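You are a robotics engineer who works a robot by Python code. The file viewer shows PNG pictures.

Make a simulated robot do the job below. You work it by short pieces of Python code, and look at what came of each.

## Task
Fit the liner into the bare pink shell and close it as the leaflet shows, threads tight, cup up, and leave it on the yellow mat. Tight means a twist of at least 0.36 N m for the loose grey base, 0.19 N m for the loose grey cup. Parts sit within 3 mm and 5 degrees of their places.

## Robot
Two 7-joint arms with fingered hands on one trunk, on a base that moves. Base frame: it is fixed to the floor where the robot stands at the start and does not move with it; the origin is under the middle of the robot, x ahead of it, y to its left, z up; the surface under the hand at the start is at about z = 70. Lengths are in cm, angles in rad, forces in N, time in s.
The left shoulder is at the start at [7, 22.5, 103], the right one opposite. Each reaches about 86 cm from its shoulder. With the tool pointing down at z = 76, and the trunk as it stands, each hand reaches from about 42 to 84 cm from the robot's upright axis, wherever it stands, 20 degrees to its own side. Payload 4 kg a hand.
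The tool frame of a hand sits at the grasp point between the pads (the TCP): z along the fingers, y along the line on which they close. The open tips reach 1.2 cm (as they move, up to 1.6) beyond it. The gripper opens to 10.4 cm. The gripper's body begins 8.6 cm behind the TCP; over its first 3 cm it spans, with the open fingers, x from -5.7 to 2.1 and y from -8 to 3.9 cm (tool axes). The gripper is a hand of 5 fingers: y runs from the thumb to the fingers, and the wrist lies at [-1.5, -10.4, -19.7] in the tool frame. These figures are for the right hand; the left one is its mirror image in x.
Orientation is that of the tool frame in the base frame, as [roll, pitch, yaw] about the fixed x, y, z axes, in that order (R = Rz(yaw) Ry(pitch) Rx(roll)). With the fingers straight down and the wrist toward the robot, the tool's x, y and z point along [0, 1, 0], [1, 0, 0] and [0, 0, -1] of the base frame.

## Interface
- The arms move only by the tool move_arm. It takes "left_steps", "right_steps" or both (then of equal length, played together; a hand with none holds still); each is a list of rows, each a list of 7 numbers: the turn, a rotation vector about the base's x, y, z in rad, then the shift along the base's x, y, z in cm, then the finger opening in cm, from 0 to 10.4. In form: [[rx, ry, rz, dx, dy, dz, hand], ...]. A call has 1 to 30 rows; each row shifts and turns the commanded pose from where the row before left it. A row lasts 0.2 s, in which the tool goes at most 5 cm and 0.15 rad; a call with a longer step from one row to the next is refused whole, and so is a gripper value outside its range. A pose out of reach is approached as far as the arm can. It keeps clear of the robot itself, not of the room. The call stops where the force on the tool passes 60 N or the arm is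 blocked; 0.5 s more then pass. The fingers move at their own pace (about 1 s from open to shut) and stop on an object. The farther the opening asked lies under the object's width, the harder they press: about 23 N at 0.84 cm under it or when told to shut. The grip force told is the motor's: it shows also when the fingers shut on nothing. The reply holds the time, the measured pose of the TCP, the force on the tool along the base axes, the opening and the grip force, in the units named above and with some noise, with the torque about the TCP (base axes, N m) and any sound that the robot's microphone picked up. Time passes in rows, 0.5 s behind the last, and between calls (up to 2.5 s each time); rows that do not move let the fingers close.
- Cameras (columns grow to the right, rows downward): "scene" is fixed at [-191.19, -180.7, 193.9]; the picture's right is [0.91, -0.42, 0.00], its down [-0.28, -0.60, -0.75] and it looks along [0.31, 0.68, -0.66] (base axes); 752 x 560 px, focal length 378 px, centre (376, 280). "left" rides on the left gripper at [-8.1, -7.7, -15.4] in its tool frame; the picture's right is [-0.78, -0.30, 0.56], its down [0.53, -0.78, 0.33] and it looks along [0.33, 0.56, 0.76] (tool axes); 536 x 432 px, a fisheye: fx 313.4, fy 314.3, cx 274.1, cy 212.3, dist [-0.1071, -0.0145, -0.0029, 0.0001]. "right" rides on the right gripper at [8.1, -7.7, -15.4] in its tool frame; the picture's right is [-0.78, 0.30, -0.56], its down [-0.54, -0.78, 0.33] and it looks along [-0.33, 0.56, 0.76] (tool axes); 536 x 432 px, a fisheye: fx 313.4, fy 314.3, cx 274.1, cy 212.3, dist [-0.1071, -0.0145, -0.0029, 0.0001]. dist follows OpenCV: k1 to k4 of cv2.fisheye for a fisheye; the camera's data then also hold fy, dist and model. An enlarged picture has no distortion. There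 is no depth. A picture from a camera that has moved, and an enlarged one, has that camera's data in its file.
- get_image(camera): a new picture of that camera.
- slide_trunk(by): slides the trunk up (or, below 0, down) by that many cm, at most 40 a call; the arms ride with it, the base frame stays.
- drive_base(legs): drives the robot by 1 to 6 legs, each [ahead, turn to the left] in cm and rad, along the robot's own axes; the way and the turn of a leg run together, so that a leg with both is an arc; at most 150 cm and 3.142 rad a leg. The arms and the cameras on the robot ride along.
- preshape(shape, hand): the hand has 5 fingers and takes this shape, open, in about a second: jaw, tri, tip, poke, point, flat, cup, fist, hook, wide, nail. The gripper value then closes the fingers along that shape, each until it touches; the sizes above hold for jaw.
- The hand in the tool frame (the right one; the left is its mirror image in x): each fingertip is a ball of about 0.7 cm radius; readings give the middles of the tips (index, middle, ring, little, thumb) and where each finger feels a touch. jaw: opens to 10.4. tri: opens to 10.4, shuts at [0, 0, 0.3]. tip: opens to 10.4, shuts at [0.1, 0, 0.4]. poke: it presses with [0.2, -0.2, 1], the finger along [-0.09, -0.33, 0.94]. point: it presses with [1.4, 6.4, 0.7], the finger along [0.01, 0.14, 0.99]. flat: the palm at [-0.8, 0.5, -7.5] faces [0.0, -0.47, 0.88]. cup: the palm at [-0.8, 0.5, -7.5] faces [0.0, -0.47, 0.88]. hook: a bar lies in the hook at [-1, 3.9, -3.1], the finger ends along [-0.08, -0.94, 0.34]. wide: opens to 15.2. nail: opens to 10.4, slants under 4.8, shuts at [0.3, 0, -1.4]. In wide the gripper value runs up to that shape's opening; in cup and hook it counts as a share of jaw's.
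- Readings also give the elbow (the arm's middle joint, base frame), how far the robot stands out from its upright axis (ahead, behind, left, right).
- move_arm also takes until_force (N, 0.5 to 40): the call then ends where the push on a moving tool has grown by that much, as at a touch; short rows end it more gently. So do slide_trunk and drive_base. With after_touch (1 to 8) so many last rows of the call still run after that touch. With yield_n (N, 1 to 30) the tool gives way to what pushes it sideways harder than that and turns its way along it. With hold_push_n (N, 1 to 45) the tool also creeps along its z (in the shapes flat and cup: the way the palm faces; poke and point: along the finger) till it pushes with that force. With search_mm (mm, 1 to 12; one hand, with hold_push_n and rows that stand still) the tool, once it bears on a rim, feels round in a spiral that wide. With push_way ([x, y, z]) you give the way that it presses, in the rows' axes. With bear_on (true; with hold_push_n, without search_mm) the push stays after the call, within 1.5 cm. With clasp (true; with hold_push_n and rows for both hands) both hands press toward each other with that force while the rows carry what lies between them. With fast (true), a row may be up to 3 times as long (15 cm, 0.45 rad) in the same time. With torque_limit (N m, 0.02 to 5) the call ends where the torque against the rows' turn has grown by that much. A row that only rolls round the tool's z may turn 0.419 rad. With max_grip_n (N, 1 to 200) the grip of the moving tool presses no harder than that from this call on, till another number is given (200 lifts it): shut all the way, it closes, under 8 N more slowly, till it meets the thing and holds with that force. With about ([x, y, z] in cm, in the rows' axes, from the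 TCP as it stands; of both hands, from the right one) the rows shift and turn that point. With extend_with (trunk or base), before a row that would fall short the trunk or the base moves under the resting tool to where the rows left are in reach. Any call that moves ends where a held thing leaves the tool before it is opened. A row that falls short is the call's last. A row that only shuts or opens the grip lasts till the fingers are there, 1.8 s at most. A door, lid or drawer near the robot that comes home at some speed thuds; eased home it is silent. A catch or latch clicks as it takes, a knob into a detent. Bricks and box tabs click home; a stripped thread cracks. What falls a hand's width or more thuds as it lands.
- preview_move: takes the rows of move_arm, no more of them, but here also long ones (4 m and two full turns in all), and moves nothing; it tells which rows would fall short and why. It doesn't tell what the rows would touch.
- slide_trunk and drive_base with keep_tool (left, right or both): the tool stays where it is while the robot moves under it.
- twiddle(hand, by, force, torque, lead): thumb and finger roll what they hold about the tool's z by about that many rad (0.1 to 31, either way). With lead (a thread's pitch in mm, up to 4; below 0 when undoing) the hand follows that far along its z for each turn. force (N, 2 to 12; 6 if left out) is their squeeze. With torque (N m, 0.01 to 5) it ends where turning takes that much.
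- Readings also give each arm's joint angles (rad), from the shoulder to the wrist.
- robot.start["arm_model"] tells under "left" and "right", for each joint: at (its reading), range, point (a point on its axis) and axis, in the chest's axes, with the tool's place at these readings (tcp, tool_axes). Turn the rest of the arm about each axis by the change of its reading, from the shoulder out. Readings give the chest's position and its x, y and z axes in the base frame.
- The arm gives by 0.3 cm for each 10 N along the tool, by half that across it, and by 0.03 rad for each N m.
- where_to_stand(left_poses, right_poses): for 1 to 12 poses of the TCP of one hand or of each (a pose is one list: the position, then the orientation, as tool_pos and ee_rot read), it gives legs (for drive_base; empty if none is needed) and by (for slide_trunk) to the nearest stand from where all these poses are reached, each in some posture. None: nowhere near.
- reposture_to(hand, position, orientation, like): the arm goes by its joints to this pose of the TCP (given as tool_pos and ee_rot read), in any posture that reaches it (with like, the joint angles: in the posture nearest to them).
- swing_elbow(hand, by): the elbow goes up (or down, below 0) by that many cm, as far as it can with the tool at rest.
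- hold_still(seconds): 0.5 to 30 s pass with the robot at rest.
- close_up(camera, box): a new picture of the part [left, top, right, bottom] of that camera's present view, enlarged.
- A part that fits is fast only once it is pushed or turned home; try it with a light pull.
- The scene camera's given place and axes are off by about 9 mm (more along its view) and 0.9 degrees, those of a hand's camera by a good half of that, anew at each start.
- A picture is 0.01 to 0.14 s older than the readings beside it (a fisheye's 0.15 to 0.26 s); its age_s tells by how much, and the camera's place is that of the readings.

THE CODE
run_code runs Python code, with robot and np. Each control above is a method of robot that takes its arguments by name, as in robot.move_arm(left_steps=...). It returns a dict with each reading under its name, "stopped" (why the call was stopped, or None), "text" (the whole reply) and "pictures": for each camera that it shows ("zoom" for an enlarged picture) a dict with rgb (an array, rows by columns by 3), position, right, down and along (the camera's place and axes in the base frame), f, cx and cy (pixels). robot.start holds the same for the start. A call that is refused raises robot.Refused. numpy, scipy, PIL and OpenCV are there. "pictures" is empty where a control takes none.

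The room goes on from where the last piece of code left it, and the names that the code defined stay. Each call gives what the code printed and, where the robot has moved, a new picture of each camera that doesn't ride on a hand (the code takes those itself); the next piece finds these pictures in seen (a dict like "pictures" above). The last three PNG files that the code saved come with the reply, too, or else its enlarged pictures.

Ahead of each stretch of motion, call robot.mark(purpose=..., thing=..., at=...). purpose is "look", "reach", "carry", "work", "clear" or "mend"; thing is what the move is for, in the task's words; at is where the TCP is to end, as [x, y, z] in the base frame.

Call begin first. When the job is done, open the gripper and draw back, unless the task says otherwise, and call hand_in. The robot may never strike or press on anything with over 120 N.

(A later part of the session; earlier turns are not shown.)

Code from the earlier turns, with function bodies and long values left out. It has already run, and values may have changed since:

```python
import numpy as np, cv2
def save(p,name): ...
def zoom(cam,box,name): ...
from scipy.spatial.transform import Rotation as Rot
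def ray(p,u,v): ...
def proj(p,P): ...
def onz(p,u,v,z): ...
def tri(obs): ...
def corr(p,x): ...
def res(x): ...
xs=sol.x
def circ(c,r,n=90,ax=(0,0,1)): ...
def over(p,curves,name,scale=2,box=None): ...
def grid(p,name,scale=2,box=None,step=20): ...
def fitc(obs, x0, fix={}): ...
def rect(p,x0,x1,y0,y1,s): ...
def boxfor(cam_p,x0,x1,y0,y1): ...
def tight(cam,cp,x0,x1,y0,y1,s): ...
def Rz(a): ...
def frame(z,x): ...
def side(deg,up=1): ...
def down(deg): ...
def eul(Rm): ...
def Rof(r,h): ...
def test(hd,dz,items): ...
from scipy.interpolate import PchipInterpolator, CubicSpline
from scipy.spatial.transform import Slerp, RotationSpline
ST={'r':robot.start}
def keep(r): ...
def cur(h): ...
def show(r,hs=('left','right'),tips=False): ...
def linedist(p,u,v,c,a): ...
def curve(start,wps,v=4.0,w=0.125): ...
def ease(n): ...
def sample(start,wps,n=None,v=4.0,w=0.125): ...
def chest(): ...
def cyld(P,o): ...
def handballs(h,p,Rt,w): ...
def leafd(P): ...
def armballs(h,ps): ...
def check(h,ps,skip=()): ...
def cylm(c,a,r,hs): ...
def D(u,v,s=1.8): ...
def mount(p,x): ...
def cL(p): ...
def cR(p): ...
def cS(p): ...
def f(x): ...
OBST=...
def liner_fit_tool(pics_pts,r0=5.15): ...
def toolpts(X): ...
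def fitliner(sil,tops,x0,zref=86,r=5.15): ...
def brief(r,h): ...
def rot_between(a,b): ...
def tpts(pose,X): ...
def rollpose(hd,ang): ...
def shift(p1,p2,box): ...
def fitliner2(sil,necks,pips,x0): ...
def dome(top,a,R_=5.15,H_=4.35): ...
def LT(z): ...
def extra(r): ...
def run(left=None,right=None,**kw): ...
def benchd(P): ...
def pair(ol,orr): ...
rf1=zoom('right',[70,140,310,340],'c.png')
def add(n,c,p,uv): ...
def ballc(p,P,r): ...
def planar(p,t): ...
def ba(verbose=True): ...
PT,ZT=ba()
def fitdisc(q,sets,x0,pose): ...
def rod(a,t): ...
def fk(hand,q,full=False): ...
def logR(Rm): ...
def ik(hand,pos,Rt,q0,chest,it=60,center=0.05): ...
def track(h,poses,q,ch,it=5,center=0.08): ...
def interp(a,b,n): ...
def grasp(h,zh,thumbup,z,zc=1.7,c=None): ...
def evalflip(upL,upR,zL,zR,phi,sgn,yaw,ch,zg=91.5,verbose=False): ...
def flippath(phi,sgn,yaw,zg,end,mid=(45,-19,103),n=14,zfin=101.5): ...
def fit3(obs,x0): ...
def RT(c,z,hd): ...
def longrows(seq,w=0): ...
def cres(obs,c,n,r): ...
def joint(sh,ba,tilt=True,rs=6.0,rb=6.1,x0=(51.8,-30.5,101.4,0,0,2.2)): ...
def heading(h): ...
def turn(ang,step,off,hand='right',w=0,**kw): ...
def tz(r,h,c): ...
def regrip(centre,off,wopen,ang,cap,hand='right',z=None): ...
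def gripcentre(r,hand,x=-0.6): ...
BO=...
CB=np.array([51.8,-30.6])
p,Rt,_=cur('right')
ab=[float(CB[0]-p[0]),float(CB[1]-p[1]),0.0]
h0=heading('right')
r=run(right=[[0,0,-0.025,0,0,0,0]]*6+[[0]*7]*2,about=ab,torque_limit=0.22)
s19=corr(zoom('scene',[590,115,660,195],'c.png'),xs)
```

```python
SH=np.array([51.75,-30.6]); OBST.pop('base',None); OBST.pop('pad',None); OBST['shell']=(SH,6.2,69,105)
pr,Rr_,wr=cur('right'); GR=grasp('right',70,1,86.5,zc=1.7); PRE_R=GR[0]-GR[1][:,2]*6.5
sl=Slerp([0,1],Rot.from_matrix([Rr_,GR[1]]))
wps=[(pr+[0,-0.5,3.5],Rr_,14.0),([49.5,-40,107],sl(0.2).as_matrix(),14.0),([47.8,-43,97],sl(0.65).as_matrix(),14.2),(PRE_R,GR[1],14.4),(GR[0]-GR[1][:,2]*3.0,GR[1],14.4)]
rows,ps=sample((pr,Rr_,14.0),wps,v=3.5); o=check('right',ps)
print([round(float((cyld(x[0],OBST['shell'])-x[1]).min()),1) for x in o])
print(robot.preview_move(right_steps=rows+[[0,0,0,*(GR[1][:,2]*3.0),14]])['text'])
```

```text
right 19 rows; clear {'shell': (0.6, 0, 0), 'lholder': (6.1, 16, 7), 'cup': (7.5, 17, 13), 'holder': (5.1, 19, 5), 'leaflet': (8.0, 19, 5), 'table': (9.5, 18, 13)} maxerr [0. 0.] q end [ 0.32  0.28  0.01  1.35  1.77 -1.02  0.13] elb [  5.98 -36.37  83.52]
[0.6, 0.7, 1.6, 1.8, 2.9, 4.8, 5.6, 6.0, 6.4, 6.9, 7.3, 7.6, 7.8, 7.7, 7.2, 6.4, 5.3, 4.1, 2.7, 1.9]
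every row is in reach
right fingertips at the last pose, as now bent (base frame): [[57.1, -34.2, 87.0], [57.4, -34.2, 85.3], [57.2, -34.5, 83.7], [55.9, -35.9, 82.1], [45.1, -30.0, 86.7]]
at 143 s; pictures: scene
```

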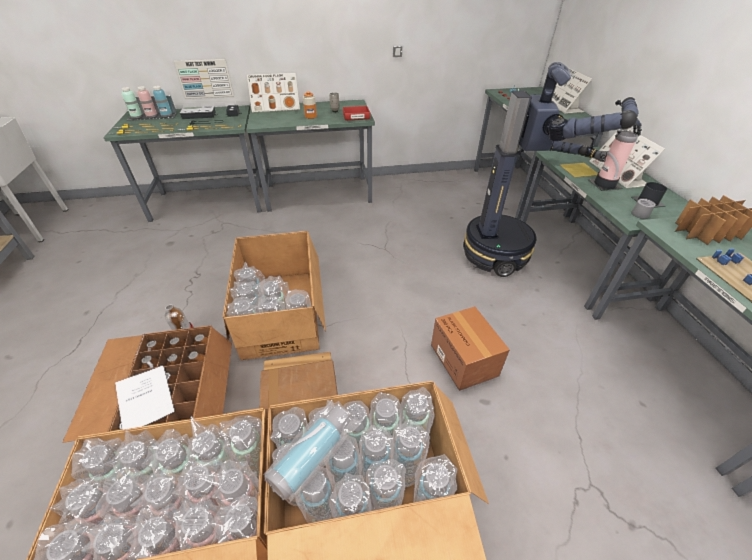

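```python
robot.mark(purpose='reach',thing='pink shell',at=[float(x) for x in GR[0]])
r=run(right=[[0]*6+[14.0]]+rows); show(r); brief(r,'left')
rj1=zoom('right',[40,60,330,420],'a.png')
over(cR(rj1),[circ([*SH,z],6.03) for z in(80,86.5,92.5,101.4)],'a.png',1.8)
lf8=zoom('left',[230,60,500,400],'b.png')
over(cL(lf8),[circ([*SH,z],6.03) for z in(80,86.5,92.5,101.4)],'b.png',1.8)
```

```text
t 148.4 stopped None
left pos [53.04, -28.57, 86.65] rot [0.731, 1.561, -1.209] F [2.0, 2.1, 0.1] T [0.02, 0.07, -0.03] w 10.2 g 22.9
   q [0.482, 0.255, -0.712, 1.395, 1.923, -0.305, 0.147] elb [32.63, 18.86, 85.11]
right pos [50.39, -34.94, 86.52] rot [-1.457, -1.557, -0.468] F [0.2, -0.7, -0.2] T [-0.03, 0.01, 0.0] w 14.28 g 0.1
   q [0.456, 0.681, -0.621, 1.365, 2.522, -0.632, -0.173] elb [2.94, -46.79, 90.12]
   left_touch [[-0.67, 5.25, 0.4], [1.14, 5.28, 0.56], [2.83, 5.12, 0.28], None, [0.0, -5.81, -0.06]]
   right joints allow a turn about the tool's z of [2.443, -1.222]
left pos [53.04, -28.57, 86.65] F None [2.0, 2.1, 0.1] T [0.02, 0.07, -0.03] w 10.2 g 22.9 stop None
    tips [[-0.58, 5.63, 0.42], [1.14, 5.64, 0.41], [2.75, 5.64, 0.13], [4.33, 5.74, -2.03], [0.06, -6.23, 0.0]]
    touch [[-0.67, 5.25, 0.4], [1.14, 5.28, 0.56], [2.83, 5.12, 0.28], None, [0.0, -5.81, -0.06]]
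0.56 times; it has an f, cx and cy of its own (536, 536, 3)
0.80 times; it has an f, cx and cy of its own (536, 536, 3)
at 148 s; pictures: scene, a.png, b.png
```

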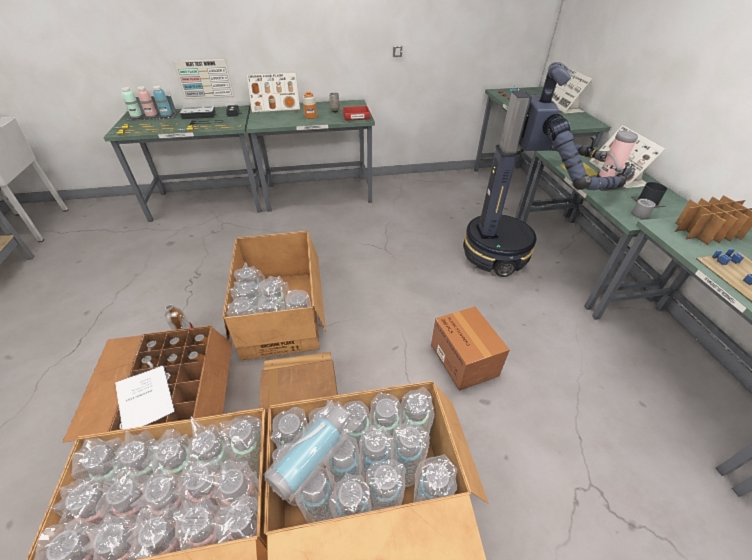

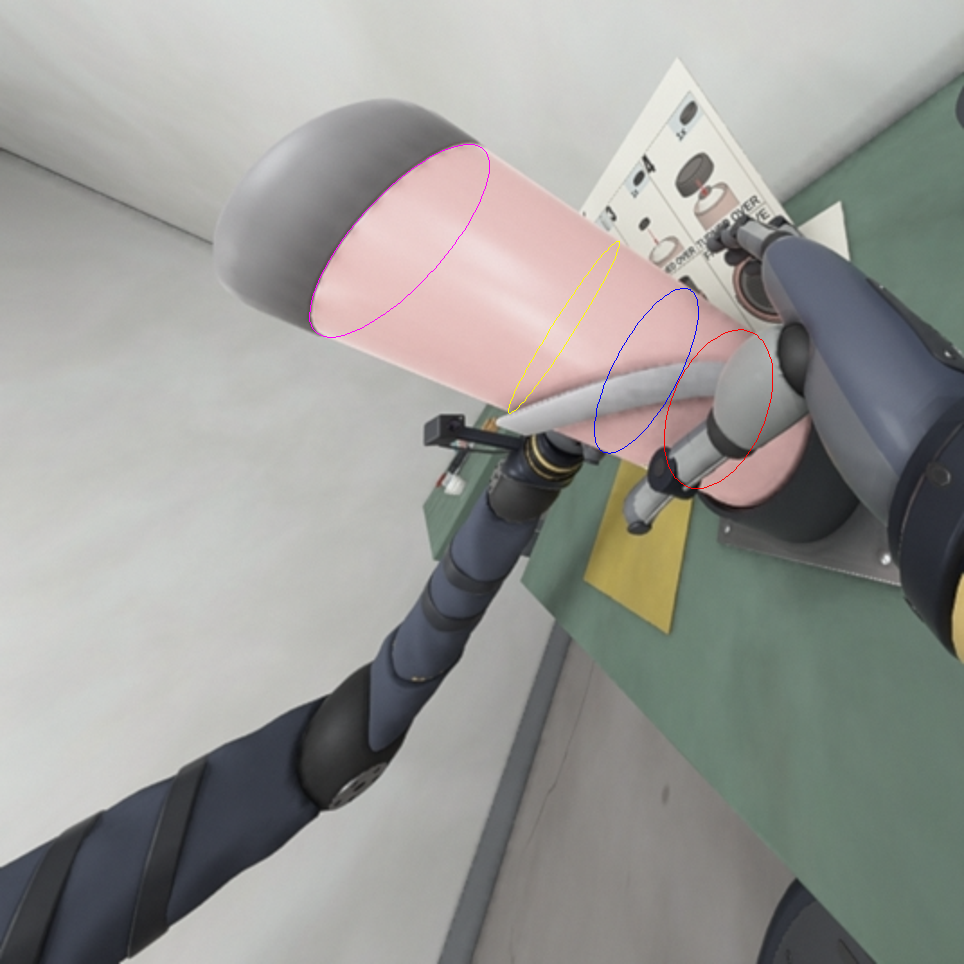

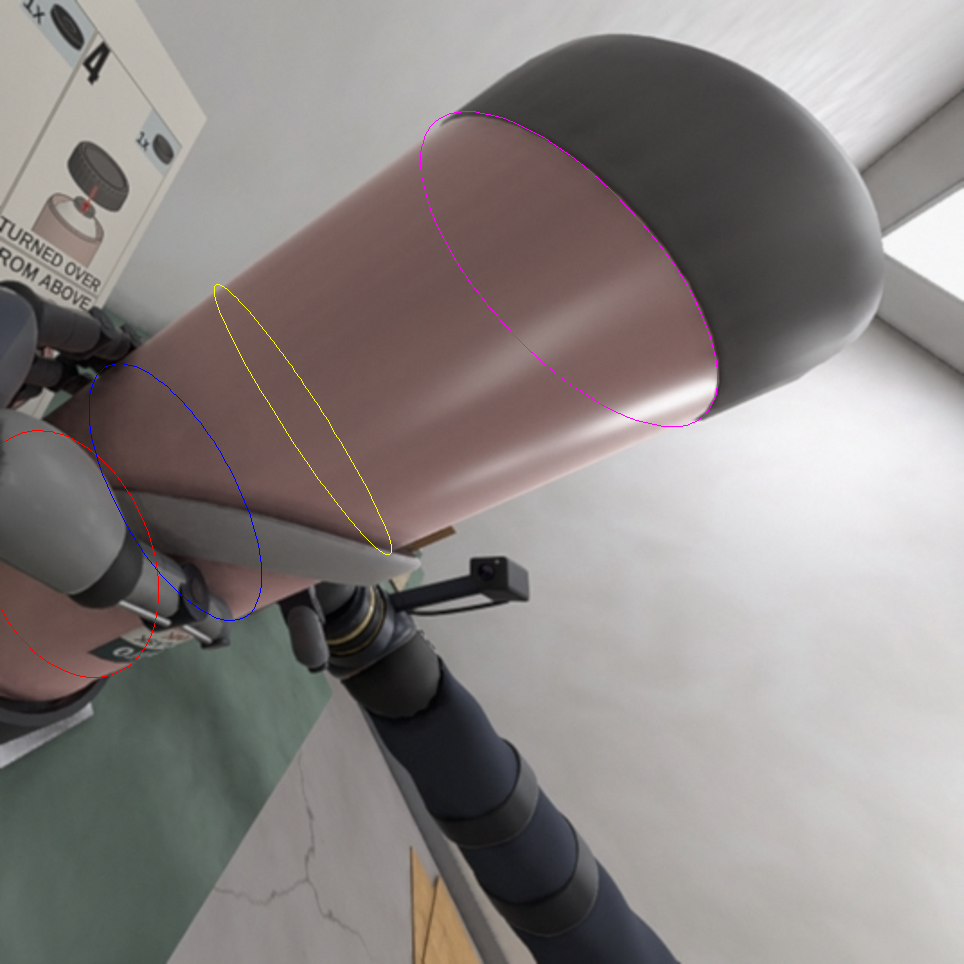

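```python
print(fitc([(cR(rf1),*D(u,v)) for u,v in[(248,120),(262,195),(320,265),(400,300),(470,306),(530,290)]]+[(cS(s19),u,v) for u,v in[(185,402),(182,420),(230,447),(290,456),(335,447),(342,436)]],[51.8,-30.6,77,7]))
def rigid_rows(T,c0,g,w=0):
    seq=[g]+[(c+Rm@(g[0]-c0),Rm@g[1]) for c,Rm in T]; return longrows(seq,w),seq
def flipT(phi,yaw,end,mid,zfin,n,lift=9.5,nl=1):
    c0=np.array([*SH,86.5]); ax=np.array([np.cos(np.radians(phi)),np.sin(np.radians(phi)),0])
    fp=PchipInterpolator([0,.5,1],np.array([c0+[0,0,lift],mid,[*end,zfin]])); T=[(c0+[0,0,lift*(i+1)/nl],np.eye(3)) for i in range(nl)]
    for s in np.linspace(0,1,n+1)[1:]: T.append((fp(s),Rz(np.radians(yaw)*s)@rod(ax,-np.pi*s)))
    return c0,T
for yaw,end,zf in ((6,(51,-7.5),101.5),(6,(51,-7.5),95),(10,(51,-7.5),101.5),(2,(51,-7.5),101.5)):
    c0,T=flipT(70,yaw,end,(45,-19,103),zf,12)
    lr,_=rigid_rows(T,c0,cur('left')[:2]); rr,_=rigid_rows(T,c0,GR)
    lr=[[0]*7]+lr; rr=longrows([cur('right')[:2],GR],0)+rr
    print(yaw,end,zf,robot.preview_move(left_steps=lr,right_steps=rr)['text'].split('\n')[:2])
```

```text
(array([ 51.72, -30.23,  76.44,   7.01]), array([-0.19, -0.19, -0.02, -0.03,  0.03,  0.12, -0.02,  0.39,  0.16,
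       -0.31, -0.11,  0.18]))
6 (51, -7.5) 101.5 ['every row is in reach', 'left fingertips at the last pose, as now bent (base frame): [[45.3, -4.4, 100.7], [45.2, -4.4, 102.4], [45.3, -4.1, 104.1], [45.6, -2.0, 105.6], [56.9, -6.6, 101.4]]']
6 (51, -7.5) 95 ['every row is in reach', 'left fingertips at the last pose, as now bent (base frame): [[45.3, -4.4, 94.2], [45.2, -4.4, 95.9], [45.3, -4.1, 97.6], [45.6, -2.0, 99.1], [56.9, -6.6, 94.9]]']
10 (51, -7.5) 101.5 ['every row is in reach', 'left fingertips at the last pose, as now bent (base frame): [[45.1, -4.8, 100.7], [45.0, -4.8, 102.4], [45.1, -4.5, 104.1], [45.2, -2.4, 105.6], [56.8, -6.2, 101.4]]']
2 (51, -7.5) 101.5 ['every row is in reach', 'left fingertips at the last pose, as now bent (base frame): [[45.6, -4.0, 100.7], [45.4, -4.0, 102.4], [45.6, -3.7, 104.1], [46.0, -1.6, 105.6], [56.9, -7.0, 101.4]]']
at 148 s; pictures: scene
```

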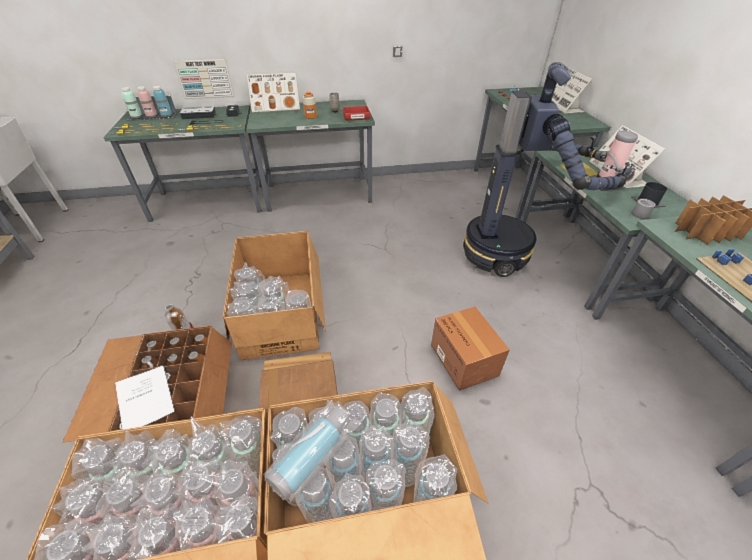

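```python
rows,ps=sample(cur('right'),[(GR[0],GR[1],13.8)],n=3)
r=run(right=rows); brief(r,'right')
if not r['stopped'] and np.linalg.norm(r['right_wrist_force'])<3:
    r=run(right=[[0]*7]*3,max_grip_n=200); brief(r,'right'); brief(r,'left')
rj2=zoom('right',[40,60,330,420],'a.png'); lf9=zoom('left',[230,60,500,400],'b.png')
```

```text
right pos [51.25, -32.23, 86.5] F None [-0.1, -0.2, 0.2] T [-0.01, 0.02, 0.01] w 13.99 g 0.1 stop None
    tips [[0.56, 7.37, -0.84], [-1.07, 7.63, -0.86], [-2.81, 7.68, -1.14], [-4.43, 7.33, -3.21], [-0.04, -7.47, -0.78]]
    touch None
right pos [51.16, -32.54, 86.52] F [0.06, -0.99, 0.1] [-0.8, -3.2, 0.0] T [-0.04, -0.13, 0.17] w 10.02 g 22.8 stop None
    tips [[0.59, 6.0, 0.08], [-1.09, 6.1, 0.27], [-2.82, 5.96, -0.03], [-4.34, 5.63, -1.74], [0.04, -6.19, 0.13]]
    touch [[0.62, 5.56, 0.13], [-1.04, 5.62, 0.4], [-2.81, 5.63, 0.13], [-4.31, 5.13, -1.4], [0.06, -5.66, -0.04]]
left pos [52.97, -28.57, 86.57] F [1.17, 2.99, -0.35] [1.8, 3.3, -0.8] T [0.03, 0.07, -0.06] w 10.2 g 23.1 stop None
    tips [[-0.58, 5.63, 0.42], [1.14, 5.64, 0.41], [2.75, 5.64, 0.13], [4.33, 5.74, -2.03], [0.07, -6.31, 0.02]]
    touch [[-0.54, 5.24, 0.42], [1.09, 5.2, 0.71], [2.79, 5.04, 0.32], None, [0.03, -5.72, -0.09]]
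0.56 times; it has an f, cx and cy of its own (536, 536, 3)
0.80 times; it has an f, cx and cy of its own (536, 536, 3)
at 152 s; pictures: scene, a.png, b.png
```

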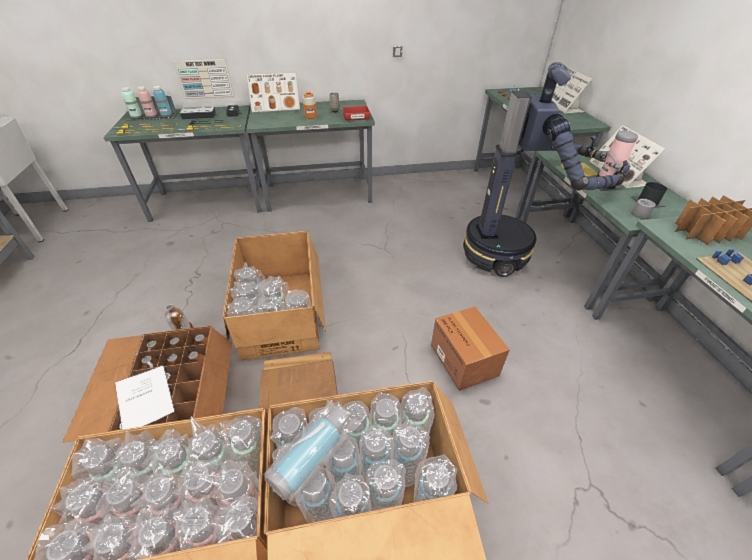

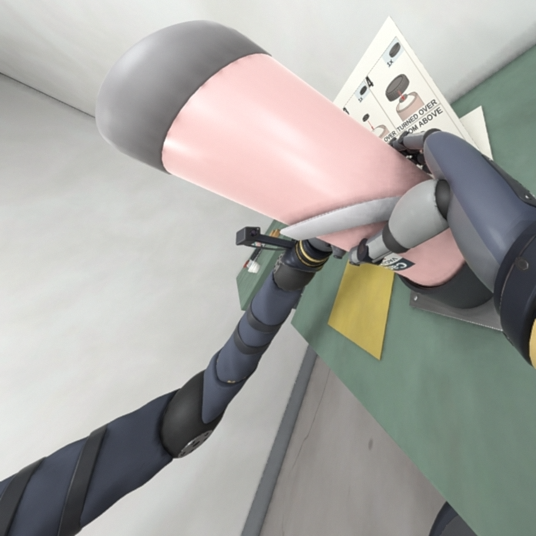

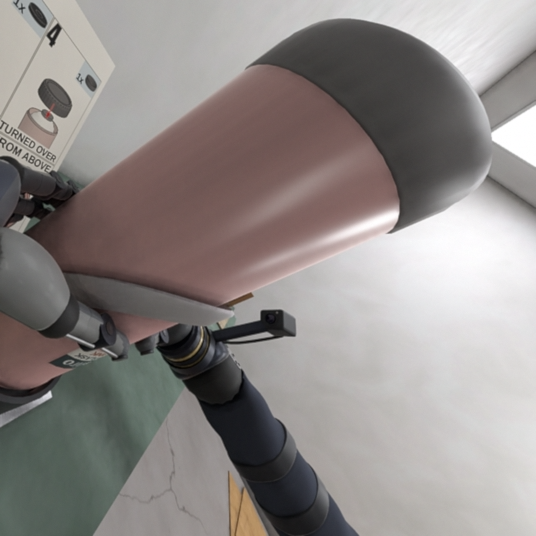

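```python
robot.mark(purpose='carry',thing='pink flask',at=[51,-7.5,88.4])
zl=cur('left')[1][:,2]; zr=cur('right')[1][:,2]
dzs=[0.4,1.0,1.8,2.2,2.2,1.4,0.6]; pre=[0.15,0.15,0,0,0,0,0]
r=run(left=[[0,0,0,*(zl*k+[0,0,d]),0] for d,k in zip(dzs,pre)]+[[0]*7]*2,right=[[0,0,0,*(zr*k+[0,0,d]),0] for d,k in zip(dzs,pre)]+[[0]*7]*2); brief(r,'left'); brief(r,'right')
rj3=zoom('right',[40,60,330,420],'a.png'); lf10=zoom('left',[230,60,500,400],'b.png')
print(shift(rj2,rj3,(80,10,300,220)),shift(lf9,lf10,(230,10,510,260)))
gl=cur('left')[:2]; gr=cur('right')[:2]
c0=np.array([*SH,(gl[0][2]+gr[0][2])/2])
def flip2(yaw,end,mid,zfin,n):
    ax=np.array([np.cos(np.radians(70)),np.sin(np.radians(70)),0]); fp=PchipInterpolator([0,.5,1],np.array([c0,mid,[*end,zfin]]))
    return [(fp(s),Rz(np.radians(yaw)*s)@rod(ax,-np.pi*s)) for s in ease(n)[1:]]
for yaw,end,zf in ((7,(51,-7.5),95),):
    T=flip2(yaw,end,(45,-19,102),zf,26); T2=T+[(np.array([*end,88.0]),T[-1][1])]
    lr,ls=rigid_rows(T2,c0,gl); rr,rs=rigid_rows(T2,c0,gr)
    print(robot.preview_move(left_steps=lr,right_steps=rr)['text'].split('\n')[:2])
OBST.pop('shell',None)
ol=check('left',[(a,b,10.5) for a,b in ls]); orr=check('right',[(a,b,10.5) for a,b in rs])
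FB=[(18.4,6.2),(10,6.2),(0,6.5),(-8,6.5),(-11,6.2),(-16.1,3)]
Pc=[np.vstack([circ(c+Rm@[0,0,h],rr_,24,ax=Rm[:,2]) for h,rr_ in FB]) for c,Rm in T]
print('flask clear',min(leafd(P).min() for P in Pc),min(cyld(P,OBST['holder']).min() for P in Pc),min(P[:,2].min() for P in Pc),min(np.hypot(P[:,0],P[:,1]).min() for P in Pc))
```

```text
left pos [52.97, -28.64, 96.06] F [4.6, 8.81, -2.81] [5.1, 8.6, -2.6] T [0.04, 0.09, -0.19] w 10.2 g 23.4 stop None
    tips [[-0.52, 5.61, 0.32], [1.14, 5.64, 0.41], [2.75, 5.64, 0.13], [4.3, 5.7, -2.04], [0.19, -6.22, 0.0]]
    touch [[-0.63, 5.13, 0.23], [1.06, 5.27, 0.55], [2.76, 5.12, 0.32], None, [0.03, -5.67, -0.16]]
right pos [51.47, -32.49, 95.86] F [-4.46, -9.45, -4.48] [-4.9, -8.1, -4.8] T [-0.04, -0.1, 0.19] w 10.09 g 23.0 stop None
    tips [[0.51, 6.13, 0.1], [-1.09, 6.1, 0.27], [-2.78, 6.03, 0.02], [-4.27, 5.39, -1.74], [-0.11, -6.07, 0.13]]
    touch [[0.53, 5.57, -0.03], [-1.12, 5.67, 0.36], [-2.72, 5.61, 0.11], [-4.39, 5.05, -1.38], [0.03, -5.47, -0.21]]
0.56 times; it has an f, cx and cy of its own (536, 536, 3)
0.80 times; it has an f, cx and cy of its own (536, 536, 3)
((1.5215219835674532, 0.4652941229744698), 0.8413906409809129) ((-0.12311086684837846, 3.5896282185036767), 0.6618764974806044)
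['right hand would fall short: row 27 (row 27: joint 6, 7 at its end (1 is at the shoulder); short by 5.6 cm and 0.0 rad; the last pose is in reach with the trunk moved by -15.0 cm; with extend_with the robot looks for a place from which the rows are in reach)', 'left fingertips at the last pose, as now bent (base frame): [[45.3, -4.8, 87.5], [45.1, -4.8, 89.1], [45.3, -4.5, 90.8], [45.6, -2.4, 92.3], [56.9, -6.8, 88.3]]']
left 27 rows; clear {'lbench': (7.4, 6, 14), 'table': (6.9, 27, 12)} maxerr [0. 0.] q end [ 0.97  0.76 -1.27  1.14 -0.38  1.68 -0.29] elb [42.3  30.47 99.01]
right 27 rows; clear {'holder': (-0.3, 27, 12), 'table': (7.0, 27, 12)} maxerr [0.81 0.24] q end [ 0.91 -0.11 -0.45  0.6   1.82 -2.01 -3.  ] elb [ 25.06 -29.2   94.26]
flask clear 11.653460287502265 2.8316172296265165 76.60000000000001 28.786100208221697
at 154 s; pictures: scene, a.png, b.png
```

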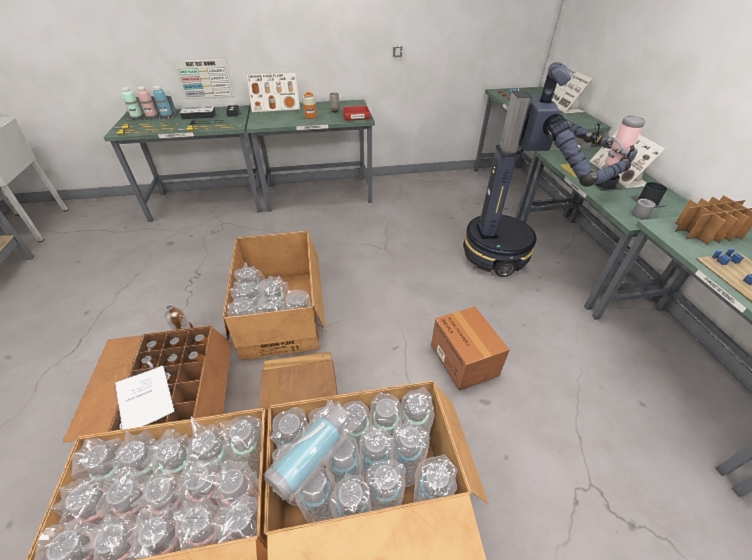

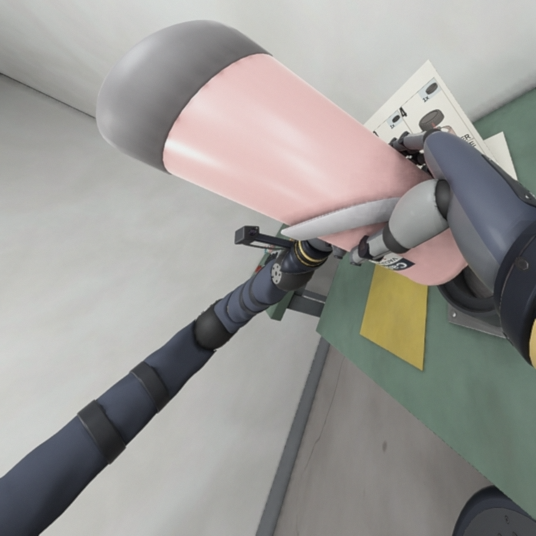

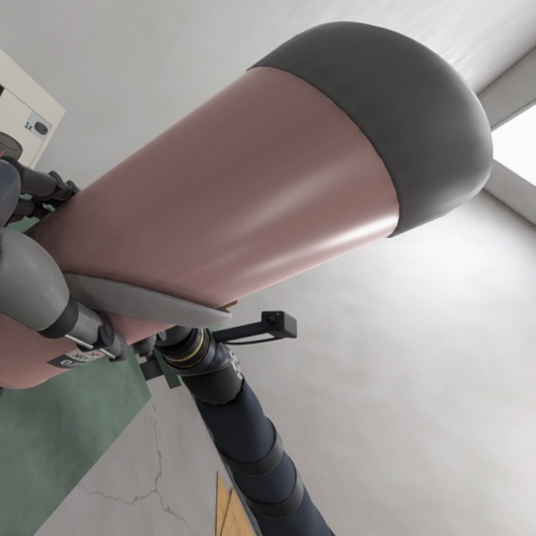

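```python
END=(51.2,-6.8)
T=flip2(5,END,(45.5,-19,103),100,30)
lr,ls=rigid_rows(T,c0,gl); rr,rs=rigid_rows(T,c0,gr)
t=robot.preview_move(left_steps=lr,right_steps=rr)['text']; print(t.split('\n')[0])
if 'every row' in t:
    r=run(left=lr,right=rr); show(r); brief(r,'left'); brief(r,'right')
    rj4=zoom('right',[40,60,330,420],'a.png'); lf11=zoom('left',[230,60,500,400],'b.png')
    s20=corr(zoom('scene',[560,95,660,195],'c.png'),xs)
```

```text
every row is in reach
t 160.1 stopped None
left pos [51.26, -4.35, 99.96] rot [-2.967, -1.562, -1.992] F [-0.3, 11.6, -2.1] T [0.0, 0.07, 0.07] w 9.69 g 22.7
   q [1.201, 0.876, -1.328, 1.326, -0.232, 1.655, -0.099] elb [43.12, 33.14, 105.25]
right pos [50.37, -8.68, 100.13] rot [2.672, 1.566, -2.306] F [0.2, -10.7, -4.4] T [0.03, -0.09, -0.21] w 10.08 g 23.1
   q [0.965, 0.0, -0.572, 0.979, 2.119, -1.834, -2.869] elb [24.82, -32.71, 95.53]
   left_touch [[-0.72, 5.14, 0.39], [1.09, 5.22, 0.5], [2.65, 5.07, 0.27], None, [-0.15, -5.73, -0.18]]
   right_touch [[0.65, 5.48, -0.04], [-1.12, 5.61, 0.47], [-2.65, 5.55, 0.21], [-4.19, 4.92, -1.29], [0.21, -5.48, -0.39]]
   left joints allow a turn about the tool's z of [5.585, -3.491]
   right joints allow a turn about the tool's z of [6.109, -0.175]
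left pos [51.26, -4.35, 99.96] F None [-0.3, 11.6, -2.1] T [0.0, 0.07, 0.07] w 9.69 g 22.7 stop None
    tips [[-0.63, 5.61, 0.4], [1.14, 5.64, 0.41], [2.72, 5.59, 0.1], [4.23, 5.84, -2.01], [-0.11, -6.28, 0.04]]
    touch [[-0.72, 5.14, 0.39], [1.09, 5.22, 0.5], [2.65, 5.07, 0.27], None, [-0.15, -5.73, -0.18]]
right pos [50.37, -8.68, 100.13] F None [0.2, -10.7, -4.4] T [0.03, -0.09, -0.21] w 10.08 g 23.1 stop None
    tips [[0.68, 6.05, 0.11], [-1.13, 6.08, 0.34], [-2.66, 5.98, 0.06], [-4.19, 5.26, -1.66], [0.11, -6.21, 0.12]]
    touch [[0.65, 5.48, -0.04], [-1.12, 5.61, 0.47], [-2.65, 5.55, 0.21], [-4.19, 4.92, -1.29], [0.21, -5.48, -0.39]]
0.56 times; it has an f, cx and cy of its own (536, 536, 3)
0.80 times; it has an f, cx and cy of its own (536, 536, 3)
5.60 times; it has an f, cx and cy of its own (560, 752, 3)
at 160 s; pictures: scene, a.png, b.png, c.png
```

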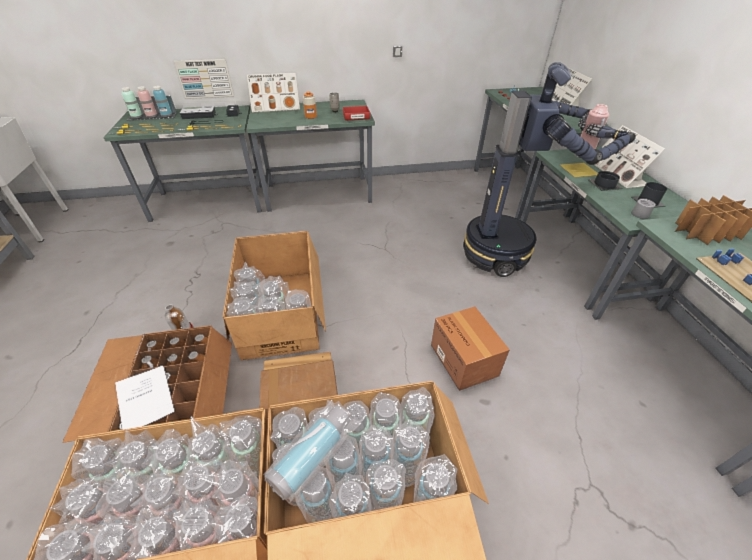

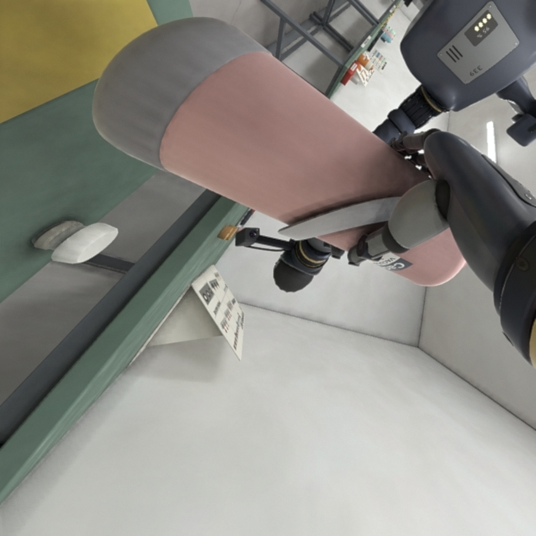

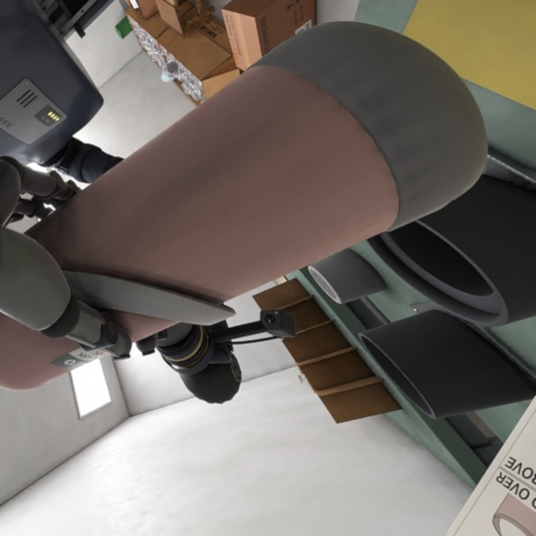

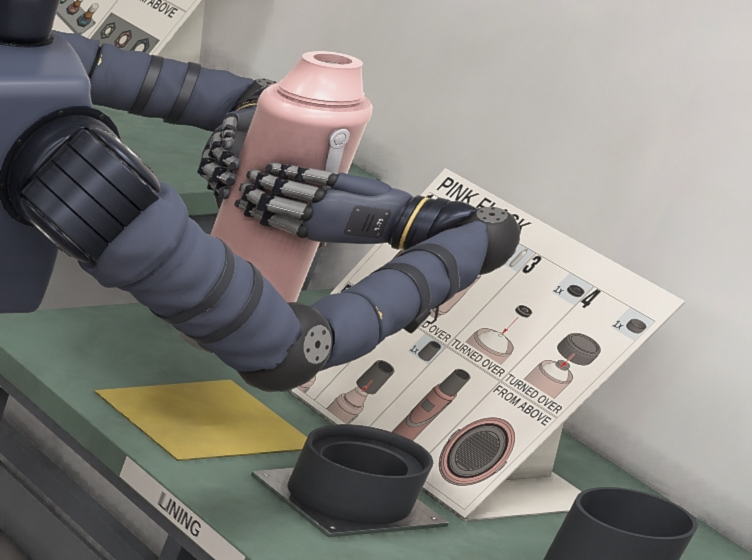

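```python
r=keep(robot.slide_trunk(by=-9.8)); extra(r); show(r)
lf12=zoom('left',[300,200,500,400],'a.png')
if not r['stopped']:
    d=[[0,0,0,0,0,-0.2,0]]*13
    r=run(left=d,right=d,until_force=4); show(r)
lf13=zoom('left',[230,60,536,400],'b.png')
s21=corr(zoom('scene',[550,110,640,195],'c.png'),xs)
```

```text
t 161.8 stopped None
left pos [51.28, -4.45, 90.22] rot [-2.967, -1.562, -1.992] F [0.3, 11.3, -3.1] T [0.01, 0.11, 0.08] w 9.69 g 23.4
   q [1.199, 0.874, -1.326, 1.325, -0.234, 1.656, -0.099] elb [43.28, 32.71, 95.54]
right pos [50.38, -8.56, 90.43] rot [2.672, 1.566, -2.306] F [-0.8, -10.7, -3.6] T [0.02, -0.11, -0.16] w 10.08 g 23.1
   q [0.972, 0.01, -0.595, 0.977, 2.138, -1.824, -2.878] elb [24.94, -33.11, 86.12]
   left_touch [[-0.66, 5.04, 0.19], [0.97, 5.28, 0.57], [2.69, 5.2, 0.24], None, [-0.07, -5.6, -0.06]]
   right_touch [[0.71, 5.54, 0.04], [-1.19, 5.64, 0.46], [-2.71, 5.51, 0.13], [-4.25, 4.94, -1.33], [0.14, -5.43, -0.45]]
1.15 times; it has an f, cx and cy of its own (536, 536, 3)
  >> stopped in row 9 (right hand): the force on the tool changed by as much as was asked; the commanded pose now lies on the row's line, as far along as the tool got
t 164.3 stopped stopped in row 9 (right hand): the force on the tool changed by as much as was asked; the commanded pose now lies on the row's line, as far along as the tool got
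left pos [51.11, -4.54, 88.79] rot [2.779, -1.562, -1.452] F [-0.3, 0.6, -0.4] T [0.03, 0.11, 0.05] w 9.69 g 22.8
   q [1.175, 0.866, -1.33, 1.309, -0.243, 1.656, -0.122] elb [43.21, 33.1, 95.13]
right pos [50.28, -8.66, 88.94] rot [1.399, 1.568, 2.706] F [-1.1, -2.7, -1.0] T [0.05, 0.0, -0.08] w 10.07 g 22.8
   q [0.955, 0.009, -0.597, 0.955, 2.126, -1.838, -2.913] elb [24.39, -32.99, 85.44]
   left_touch [[-0.71, 5.16, 0.21], [1.06, 5.39, 0.66], [2.69, 5.23, 0.27], None, [-0.03, -5.59, -0.09]]
   right_touch [[0.58, 5.4, 0.0], [-1.12, 5.6, 0.55], [-2.69, 5.59, 0.18], [-4.22, 4.9, -1.42], [0.0, -5.56, -0.42]]
   left joints allow a turn about the tool's z of [5.585, -3.491]
   right joints allow a turn about the tool's z of [6.109, -0.175]
   stopped in row 9 (right hand) the force on the tool changed by as much as was asked; the commanded pose now lies on the row's line, as far along as the tool got
0.40 times; it has an f, cx and cy of its own (536, 536, 3)
6.59 times; it has an f, cx and cy of its own (560, 752, 3)
at 164 s; pictures: scene, a.png, b.png, c.png
```

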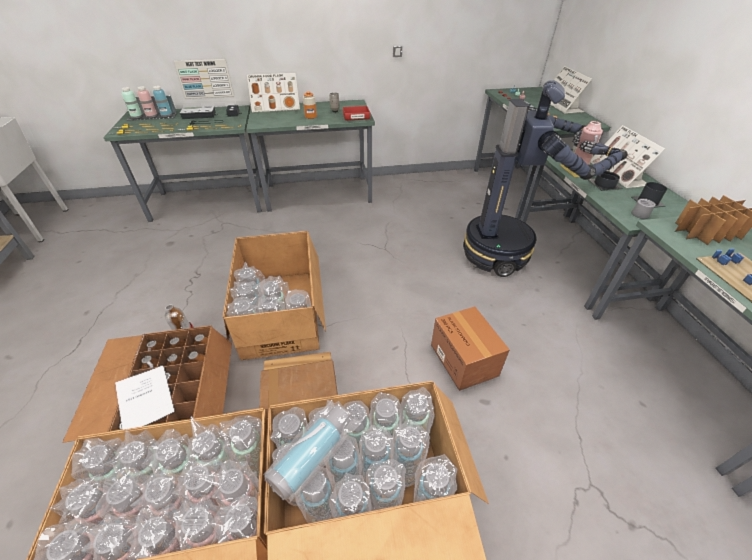

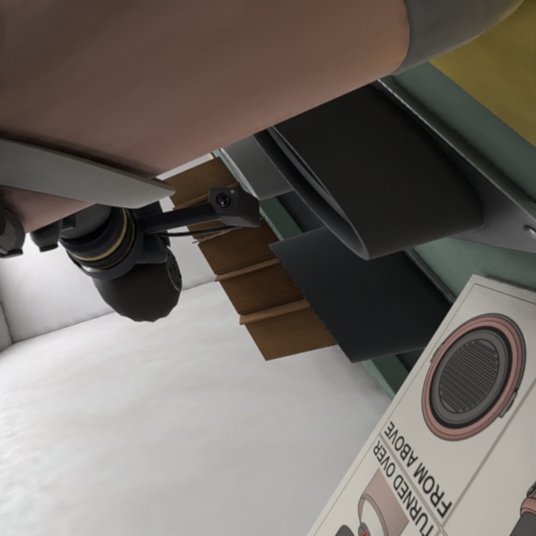

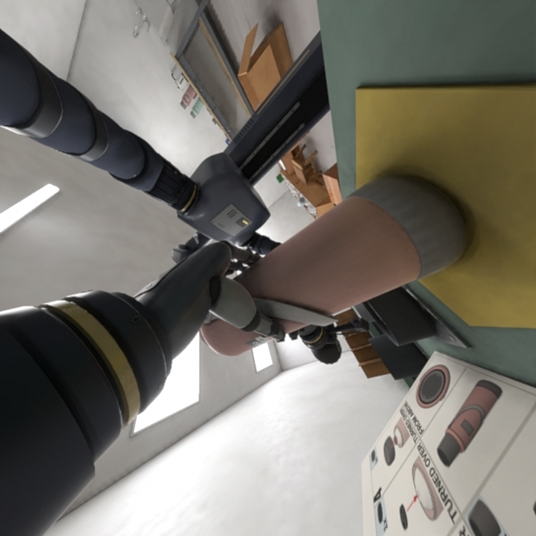

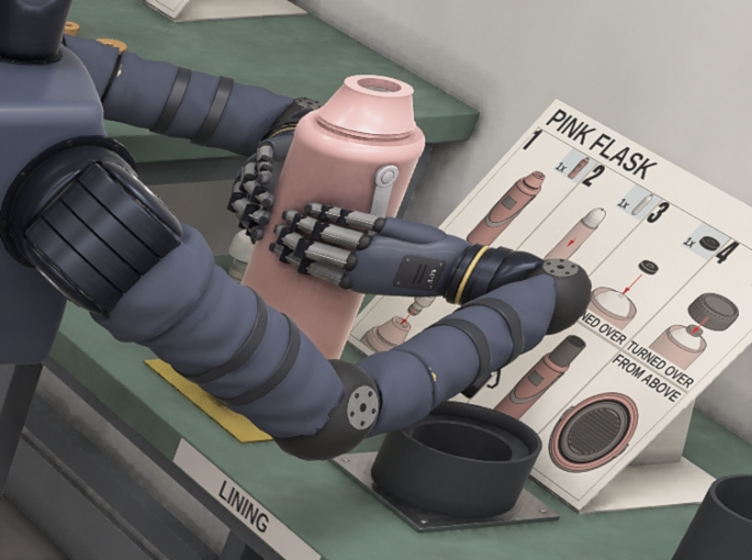

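```python
gl=cur('left'); gr=cur('right')
FC=((gl[0]+gl[1]@[0,-0.28,2.3])+(gr[0]+gr[1]@[0,0,2.0]))[:2]/2; print(FC, chest()[0])
s22=corr(zoom('scene',[585,112,610,135],'c.png'),xs)
OBST={'flask':(FC,6.4,69,104.8),'holder':(np.array([51.8,-30.5]),7,69,76.5),'lholder':(np.array([57.9,-58.8]),6,69,81),'cup':(PT['cup'][:2],5,69,78),'stopper':(PT['stop'][:2],2.5,69,75)}
def fkw(h,q):
    t,Rm=fk(h,q); cp,cR_=chest(); return cp+cR_@t,cR_@Rm
def jpath(h,qs,ss):
    f=PchipInterpolator(np.linspace(0,1,len(qs)),np.array(qs)); return [fkw(h,f(s)) for s in ss]
ql=np.array(ST['r']['left_joint angles']); qr=np.array(ST['r']['right_joint angles'])
print(fkw('left',ql)[0]-gl[0],fkw('right',qr)[0]-gr[0])
STP=PT['stop']; CUP=PT['cup']
RS=rod(np.array([0.967,-0.255,0]),np.radians(10))@down(-5); print(RS[:,2])
HS=STP+[0,0,-1.2]-RS[:,2]*6.5
RC=down(-30); HC=np.array([*CUP[:2],81.0])-RC@np.array([-0.55,-0.15,0])
for seed in ([1.05,1.2,-1.3,1.4,0.6,-0.9,1.1],[1.05,1.2,-1.3,1.4,-2.5,0.9,-2.0]):
    print(ik('left',HS,RS,np.array(seed),chest(),it=40,center=0.03))
print(ik('right',HC,RC,np.array([1.2,1,-1.2,1.3,1.2,-0.8,0.3]),chest(),it=40,center=0.03))
print(ik('right',HC,RC,np.array([1.2,1,-1.2,1.3,-1.9,0.8,-2.8]),chest(),it=40,center=0.03))
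```

```text
[50.81 -6.78] [ -0.03   0.01 103.24]
16.00 times; it has an f, cx and cy of its own (560, 752, 3)
[0.   0.07 0.08] [-0.15 -0.11  0.05]
[ 0.04  0.17 -0.98]
(array([ 1.26,  1.06, -1.26,  1.59,  0.82, -1.26,  0.82]), (np.float64(1.681597211130327e-09), np.float64(8.773030135031283e-11)), array([40.78, 38.14, 98.43]), array([62.04, 15.53, 99.43]))
(array([ 1.44,  1.08, -1.51,  1.59, -2.26,  1.19, -2.26]), (np.float64(2.0599729333442344e-09), np.float64(1.1513468762472478e-10)), array([ 41.01,  38.31, 101.13]), array([62.04, 15.53, 99.43]))
(array([ 1.23,  1.18, -1.18,  1.43,  1.17, -1.03,  0.44]), (np.float64(2.9494667067783207e-09), np.float64(1.1581178442158972e-10)), array([  0.19, -56.23,  99.15]), array([ 30.51, -62.76, 100.72]))
(array([ 1.38,  1.19, -1.39,  1.43, -1.92,  0.98, -2.67]), (np.float64(1.4124238681899215e-07), np.float64(6.203372161384312e-09)), array([  0.12, -56.41, 100.95]), array([ 30.53, -62.77, 100.73]))
at 164 s; pictures: c.png
```

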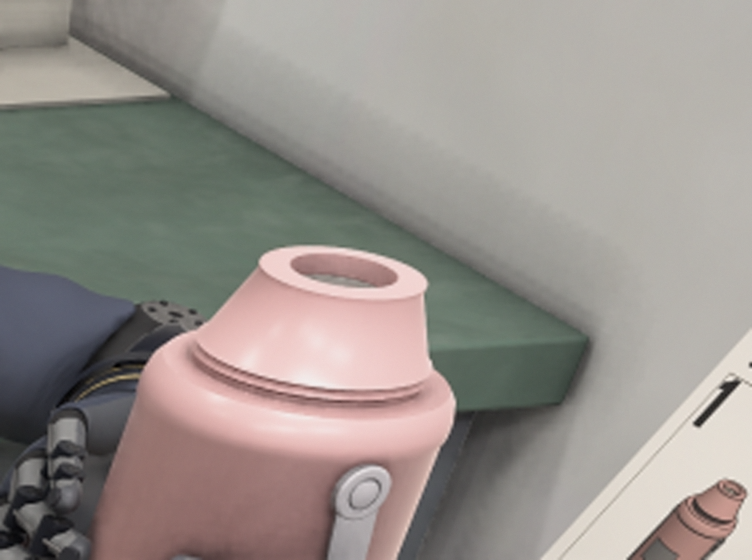

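```python
RS=down(-15); SO=np.array([0.25,-0.05,0]); HS=np.array([STP[0]-0.4,STP[1]-1.2,79.5])
ch=chest()
ql1=ik('left',gl[0]-gl[1][:,2]*4.5+[0,0,1.0],gl[1],ql,ch,it=20,center=0.0)[0]
ql2=ik('left',HS+[-4,-3,5],RS,np.array([1.44,1.08,-1.51,1.59,-2.26,1.19,-2.26]),ch,it=20,center=0.0)[0]
ql3=ik('left',HS,RS,ql2,ch,it=20,center=0.0)[0]
qr1=ik('right',gr[0]-gr[1][:,2]*4.5+[0,0,2.0],Rz(-0.12)@gr[1],qr,ch,it=20,center=0.02)[0]
qr2=ik('right',HC+[0,5,9],RC,np.array([1.23,1.18,-1.18,1.43,1.17,-1.03,0.44]),ch,it=20,center=0.0)[0]
qr3=ik('right',HC,RC,qr2,ch,it=20,center=0.0)[0]
print(ql1,ql2,qr1,qr2)
lw=[(*fkw('left',ql1),14.2)]+[(*fkw('left',ql1+(ql2-ql1)*s),14.2 if s<0.5 else 10) for s in(0.25,0.5,0.75,1)]+[(HS,RS,9.0)]
rw=[(*fkw('right',qr1),14.2)]+[(*fkw('right',qr1+(qr2-qr1)*s),13.5 if s<0.5 else 12.6) for s in(0.2,0.4,0.6,0.8,1)]+[(HC,RC,12.6)]
print([x[0] for x in lw]); print([x[0] for x in rw])
rrows,rps=sample((*gr[:2],14.2),rw,v=4.0,w=0.135); lrows,lps=sample((*gl[:2],14.2),lw,n=len(rrows))
print(len(rrows),np.linalg.norm(np.array(lrows)[:,:3],axis=1).max())
ol=check('left',lps); orr=check('right',rps)
for o in(ol,orr): print([round(float((cyld(x[0],OBST['flask'])-x[1]).min()),1) for x in o])
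if len(rrows)<=30: print(robot.preview_move(left_steps=lrows,right_steps=rrows)['text'])
```

```text
[ 1.18  0.93 -1.32  1.28 -0.23  1.76 -0.12] [ 1.49  1.18 -1.43  1.72 -2.01  1.13 -2.4 ] [ 0.87  0.12 -0.49  1.17  2.12 -1.77 -2.78] [ 1.39  1.18 -1.13  1.6   1.17 -1.29  0.55]
[array([52.19, -0.17, 89.82]), array([53.88,  0.54, 85.06]), array([57.27,  3.53, 81.87]), array([62.44,  8.16, 81.11]), array([69.08, 13.33, 84.5 ]), array([73.08, 16.33, 79.5 ])]
[array([ 49.1 , -13.  ,  90.94]), array([ 50.18, -21.56,  85.67]), array([ 49.32, -32.51,  83.69]), array([ 46.96, -43.15,  84.49]), array([ 43.91, -52.74,  86.8 ]), array([ 40.31, -61.68,  90.  ]), array([ 40.31, -66.69,  81.  ])]
33 0.12047993647870815
left 33 rows; clear {'flask': (0.6, 0, 0), 'stopper': (4.4, 33, 4), 'lbench': (3.6, 33, 7), 'table': (5.4, 19, 4)} maxerr [0. 0.] q end [ 1.5   1.15 -1.6   1.53 -1.96  0.93 -2.51] elb [ 39.55  40.18 102.13]
right 33 rows; clear {'flask': (0.7, 0, 0), 'holder': (1.3, 0, 12), 'lholder': (4.5, 24, 4), 'cup': (2.6, 33, 0), 'table': (7.8, 0, 12)} maxerr [0. 0.] q end [ 1.25  1.18 -1.21  1.43  1.18 -1.02  0.44] elb [  0.17 -56.27  99.46]
[0.6, 1.3, 2.8, 3.2, 3.1, 2.9, 2.7, 2.5, 2.3, 2.2, 1.9, 1.8, 1.8, 2.0, 2.3, 2.8, 3.2, 3.7, 4.2, 4.9, 5.7, 6.6, 7.6, 8.5, 9.5, 9.2, 8.2, 7.5, 7.0, 6.8, 7.1, 8.7, 10.9, 12.1]
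[0.7, 1.3, 2.2, 2.3, 2.1, 1.8, 1.6, 1.7, 2.3, 3.2, 4.5, 6.1, 7.9, 9.9, 12.0, 14.0, 15.8, 17.8, 19.8, 22.0, 24.4, 26.8, 29.4, 30.5, 30.8, 31.5, 32.4, 33.4, 34.5, 35.7, 37.1, 39.0, 40.6, 41.4]
at 164 s; pictures: none, as the robot has not moved
```

```python
ql1=ik('left',gl[0]-gl[1][:,2]*6+[0,0,2.0],gl[1],ql,ch,it=20,center=0.0)[0]
ql2=ik('left',HS,RS,np.array([1.44,1.08,-1.51,1.59,-2.26,1.19,-2.26]),ch,it=20,center=0.0)[0]
qr1=ik('right',gr[0]-gr[1][:,2]*6+[0,0,2.5],Rz(-0.15)@gr[1],qr,ch,it=20,center=0.02)[0]
qr2=ik('right',HC,RC,np.array([1.23,1.18,-1.18,1.43,1.17,-1.03,0.44]),ch,it=20,center=0.0)[0]
def bumped(h,qa,qb,ss,bump,ws):
    o=[]
    for s,w in zip(ss,ws):
        p,Rm=fkw(h,qa+(qb-qa)*s); o.append((p+np.array(bump)*np.sin(np.pi*s),Rm,w))
    return o
lw=[(*fkw('left',ql1),14.2)]+bumped('left',ql1,ql2,(0.25,0.5,0.75),(0.5,2,5),(14.2,12,10))+[(HS,RS,9.0)]
rw=[(*fkw('right',qr1),14.2)]+bumped('right',qr1,qr2,(0.2,0.4,0.6,0.8),(-1,-1,6),(14,13.5,13,12.6))+[(HC,RC,12.6)]
print([x[0] for x in lw]); print([x[0] for x in rw])
rrows,rps=sample((*gr[:2],14.2),rw,n=29,v=4.0,w=0.135); lrows,lps=sample((*gl[:2],14.2),lw,n=len(rrows))
print(np.linalg.norm(np.array(rrows)[:,:3],axis=1).max(),np.linalg.norm(np.array(lrows)[:,:3],axis=1).max(),np.linalg.norm(np.array(rrows)[:,3:6],axis=1).max())
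ol=check('left',lps); orr=check('right',rps)
for o in(ol,orr): print([round(float((cyld(x[0],OBST['flask'])-x[1]).min()),1) for x in o])
op=[[0]*6+[14.2]]
print(robot.preview_move(left_steps=op+lrows,right_steps=op+rrows)['text'])
```

```text
[array([52.56,  1.28, 90.84]), array([56.24,  3.02, 88.  ]), array([60.87,  6.85, 84.85]), array([66.42, 11.61, 81.2 ]), array([73.08, 16.33, 79.5 ])]
[array([ 48.71, -14.45,  91.44]), array([ 50.01, -23.11,  87.7 ]), array([ 49.22, -34.51,  85.57]), array([ 47.04, -46.03,  84.15]), array([ 44.13, -56.75,  82.53]), array([ 40.31, -66.69,  81.  ])]
0.14572444242907545 0.13423492158719677 3.5957618383505
left 29 rows; clear {'flask': (0.6, 0, 0), 'stopper': (1.4, 22, 4), 'lbench': (3.6, 29, 7), 'table': (6.0, 20, 4)} maxerr [0. 0.] q end [ 1.48  1.15 -1.57  1.53 -1.97  0.93 -2.51] elb [ 39.53  40.19 101.9 ]
right 29 rows; clear {'flask': (0.7, 0, 0), 'holder': (1.3, 0, 12), 'lholder': (0.3, 23, 4), 'cup': (2.6, 29, 0), 'table': (7.8, 0, 12)} maxerr [0. 0.] q end [ 1.17  1.17 -1.09  1.43  1.15 -1.06  0.43] elb [  0.26 -56.12  98.38]
[0.6, 1.3, 3.4, 4.3, 4.3, 4.2, 4.0, 4.0, 4.2, 5.0, 6.1, 6.4, 6.7, 7.0, 7.5, 8.0, 8.5, 9.2, 10.0, 11.0, 12.0, 13.1, 14.2, 15.1, 14.2, 13.4, 12.8, 12.3, 12.1, 12.1]
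[0.7, 1.3, 2.7, 3.1, 3.1, 2.8, 2.6, 2.6, 3.2, 4.3, 5.8, 7.7, 9.9, 12.2, 14.3, 16.6, 18.8, 21.2, 23.7, 26.4, 29.3, 32.3, 33.8, 34.4, 35.3, 36.6, 37.9, 39.4, 40.7, 41.4]
every row is in reach
left fingertips at the last pose, as now bent (base frame): [[78.3, 14.3, 79.1], [78.9, 16.0, 79.0], [79.2, 17.6, 79.4], [79.6, 19.1, 81.4], [67.2, 18.1, 79.4]]
right fingertips at the last pose, as now bent (base frame): [[45.7, -69.2, 80.9], [45.0, -70.7, 80.6], [44.1, -72.0, 80.9], [42.7, -73.0, 82.7], [34.9, -63.6, 80.9]]
at 164 s; pictures: scene
```

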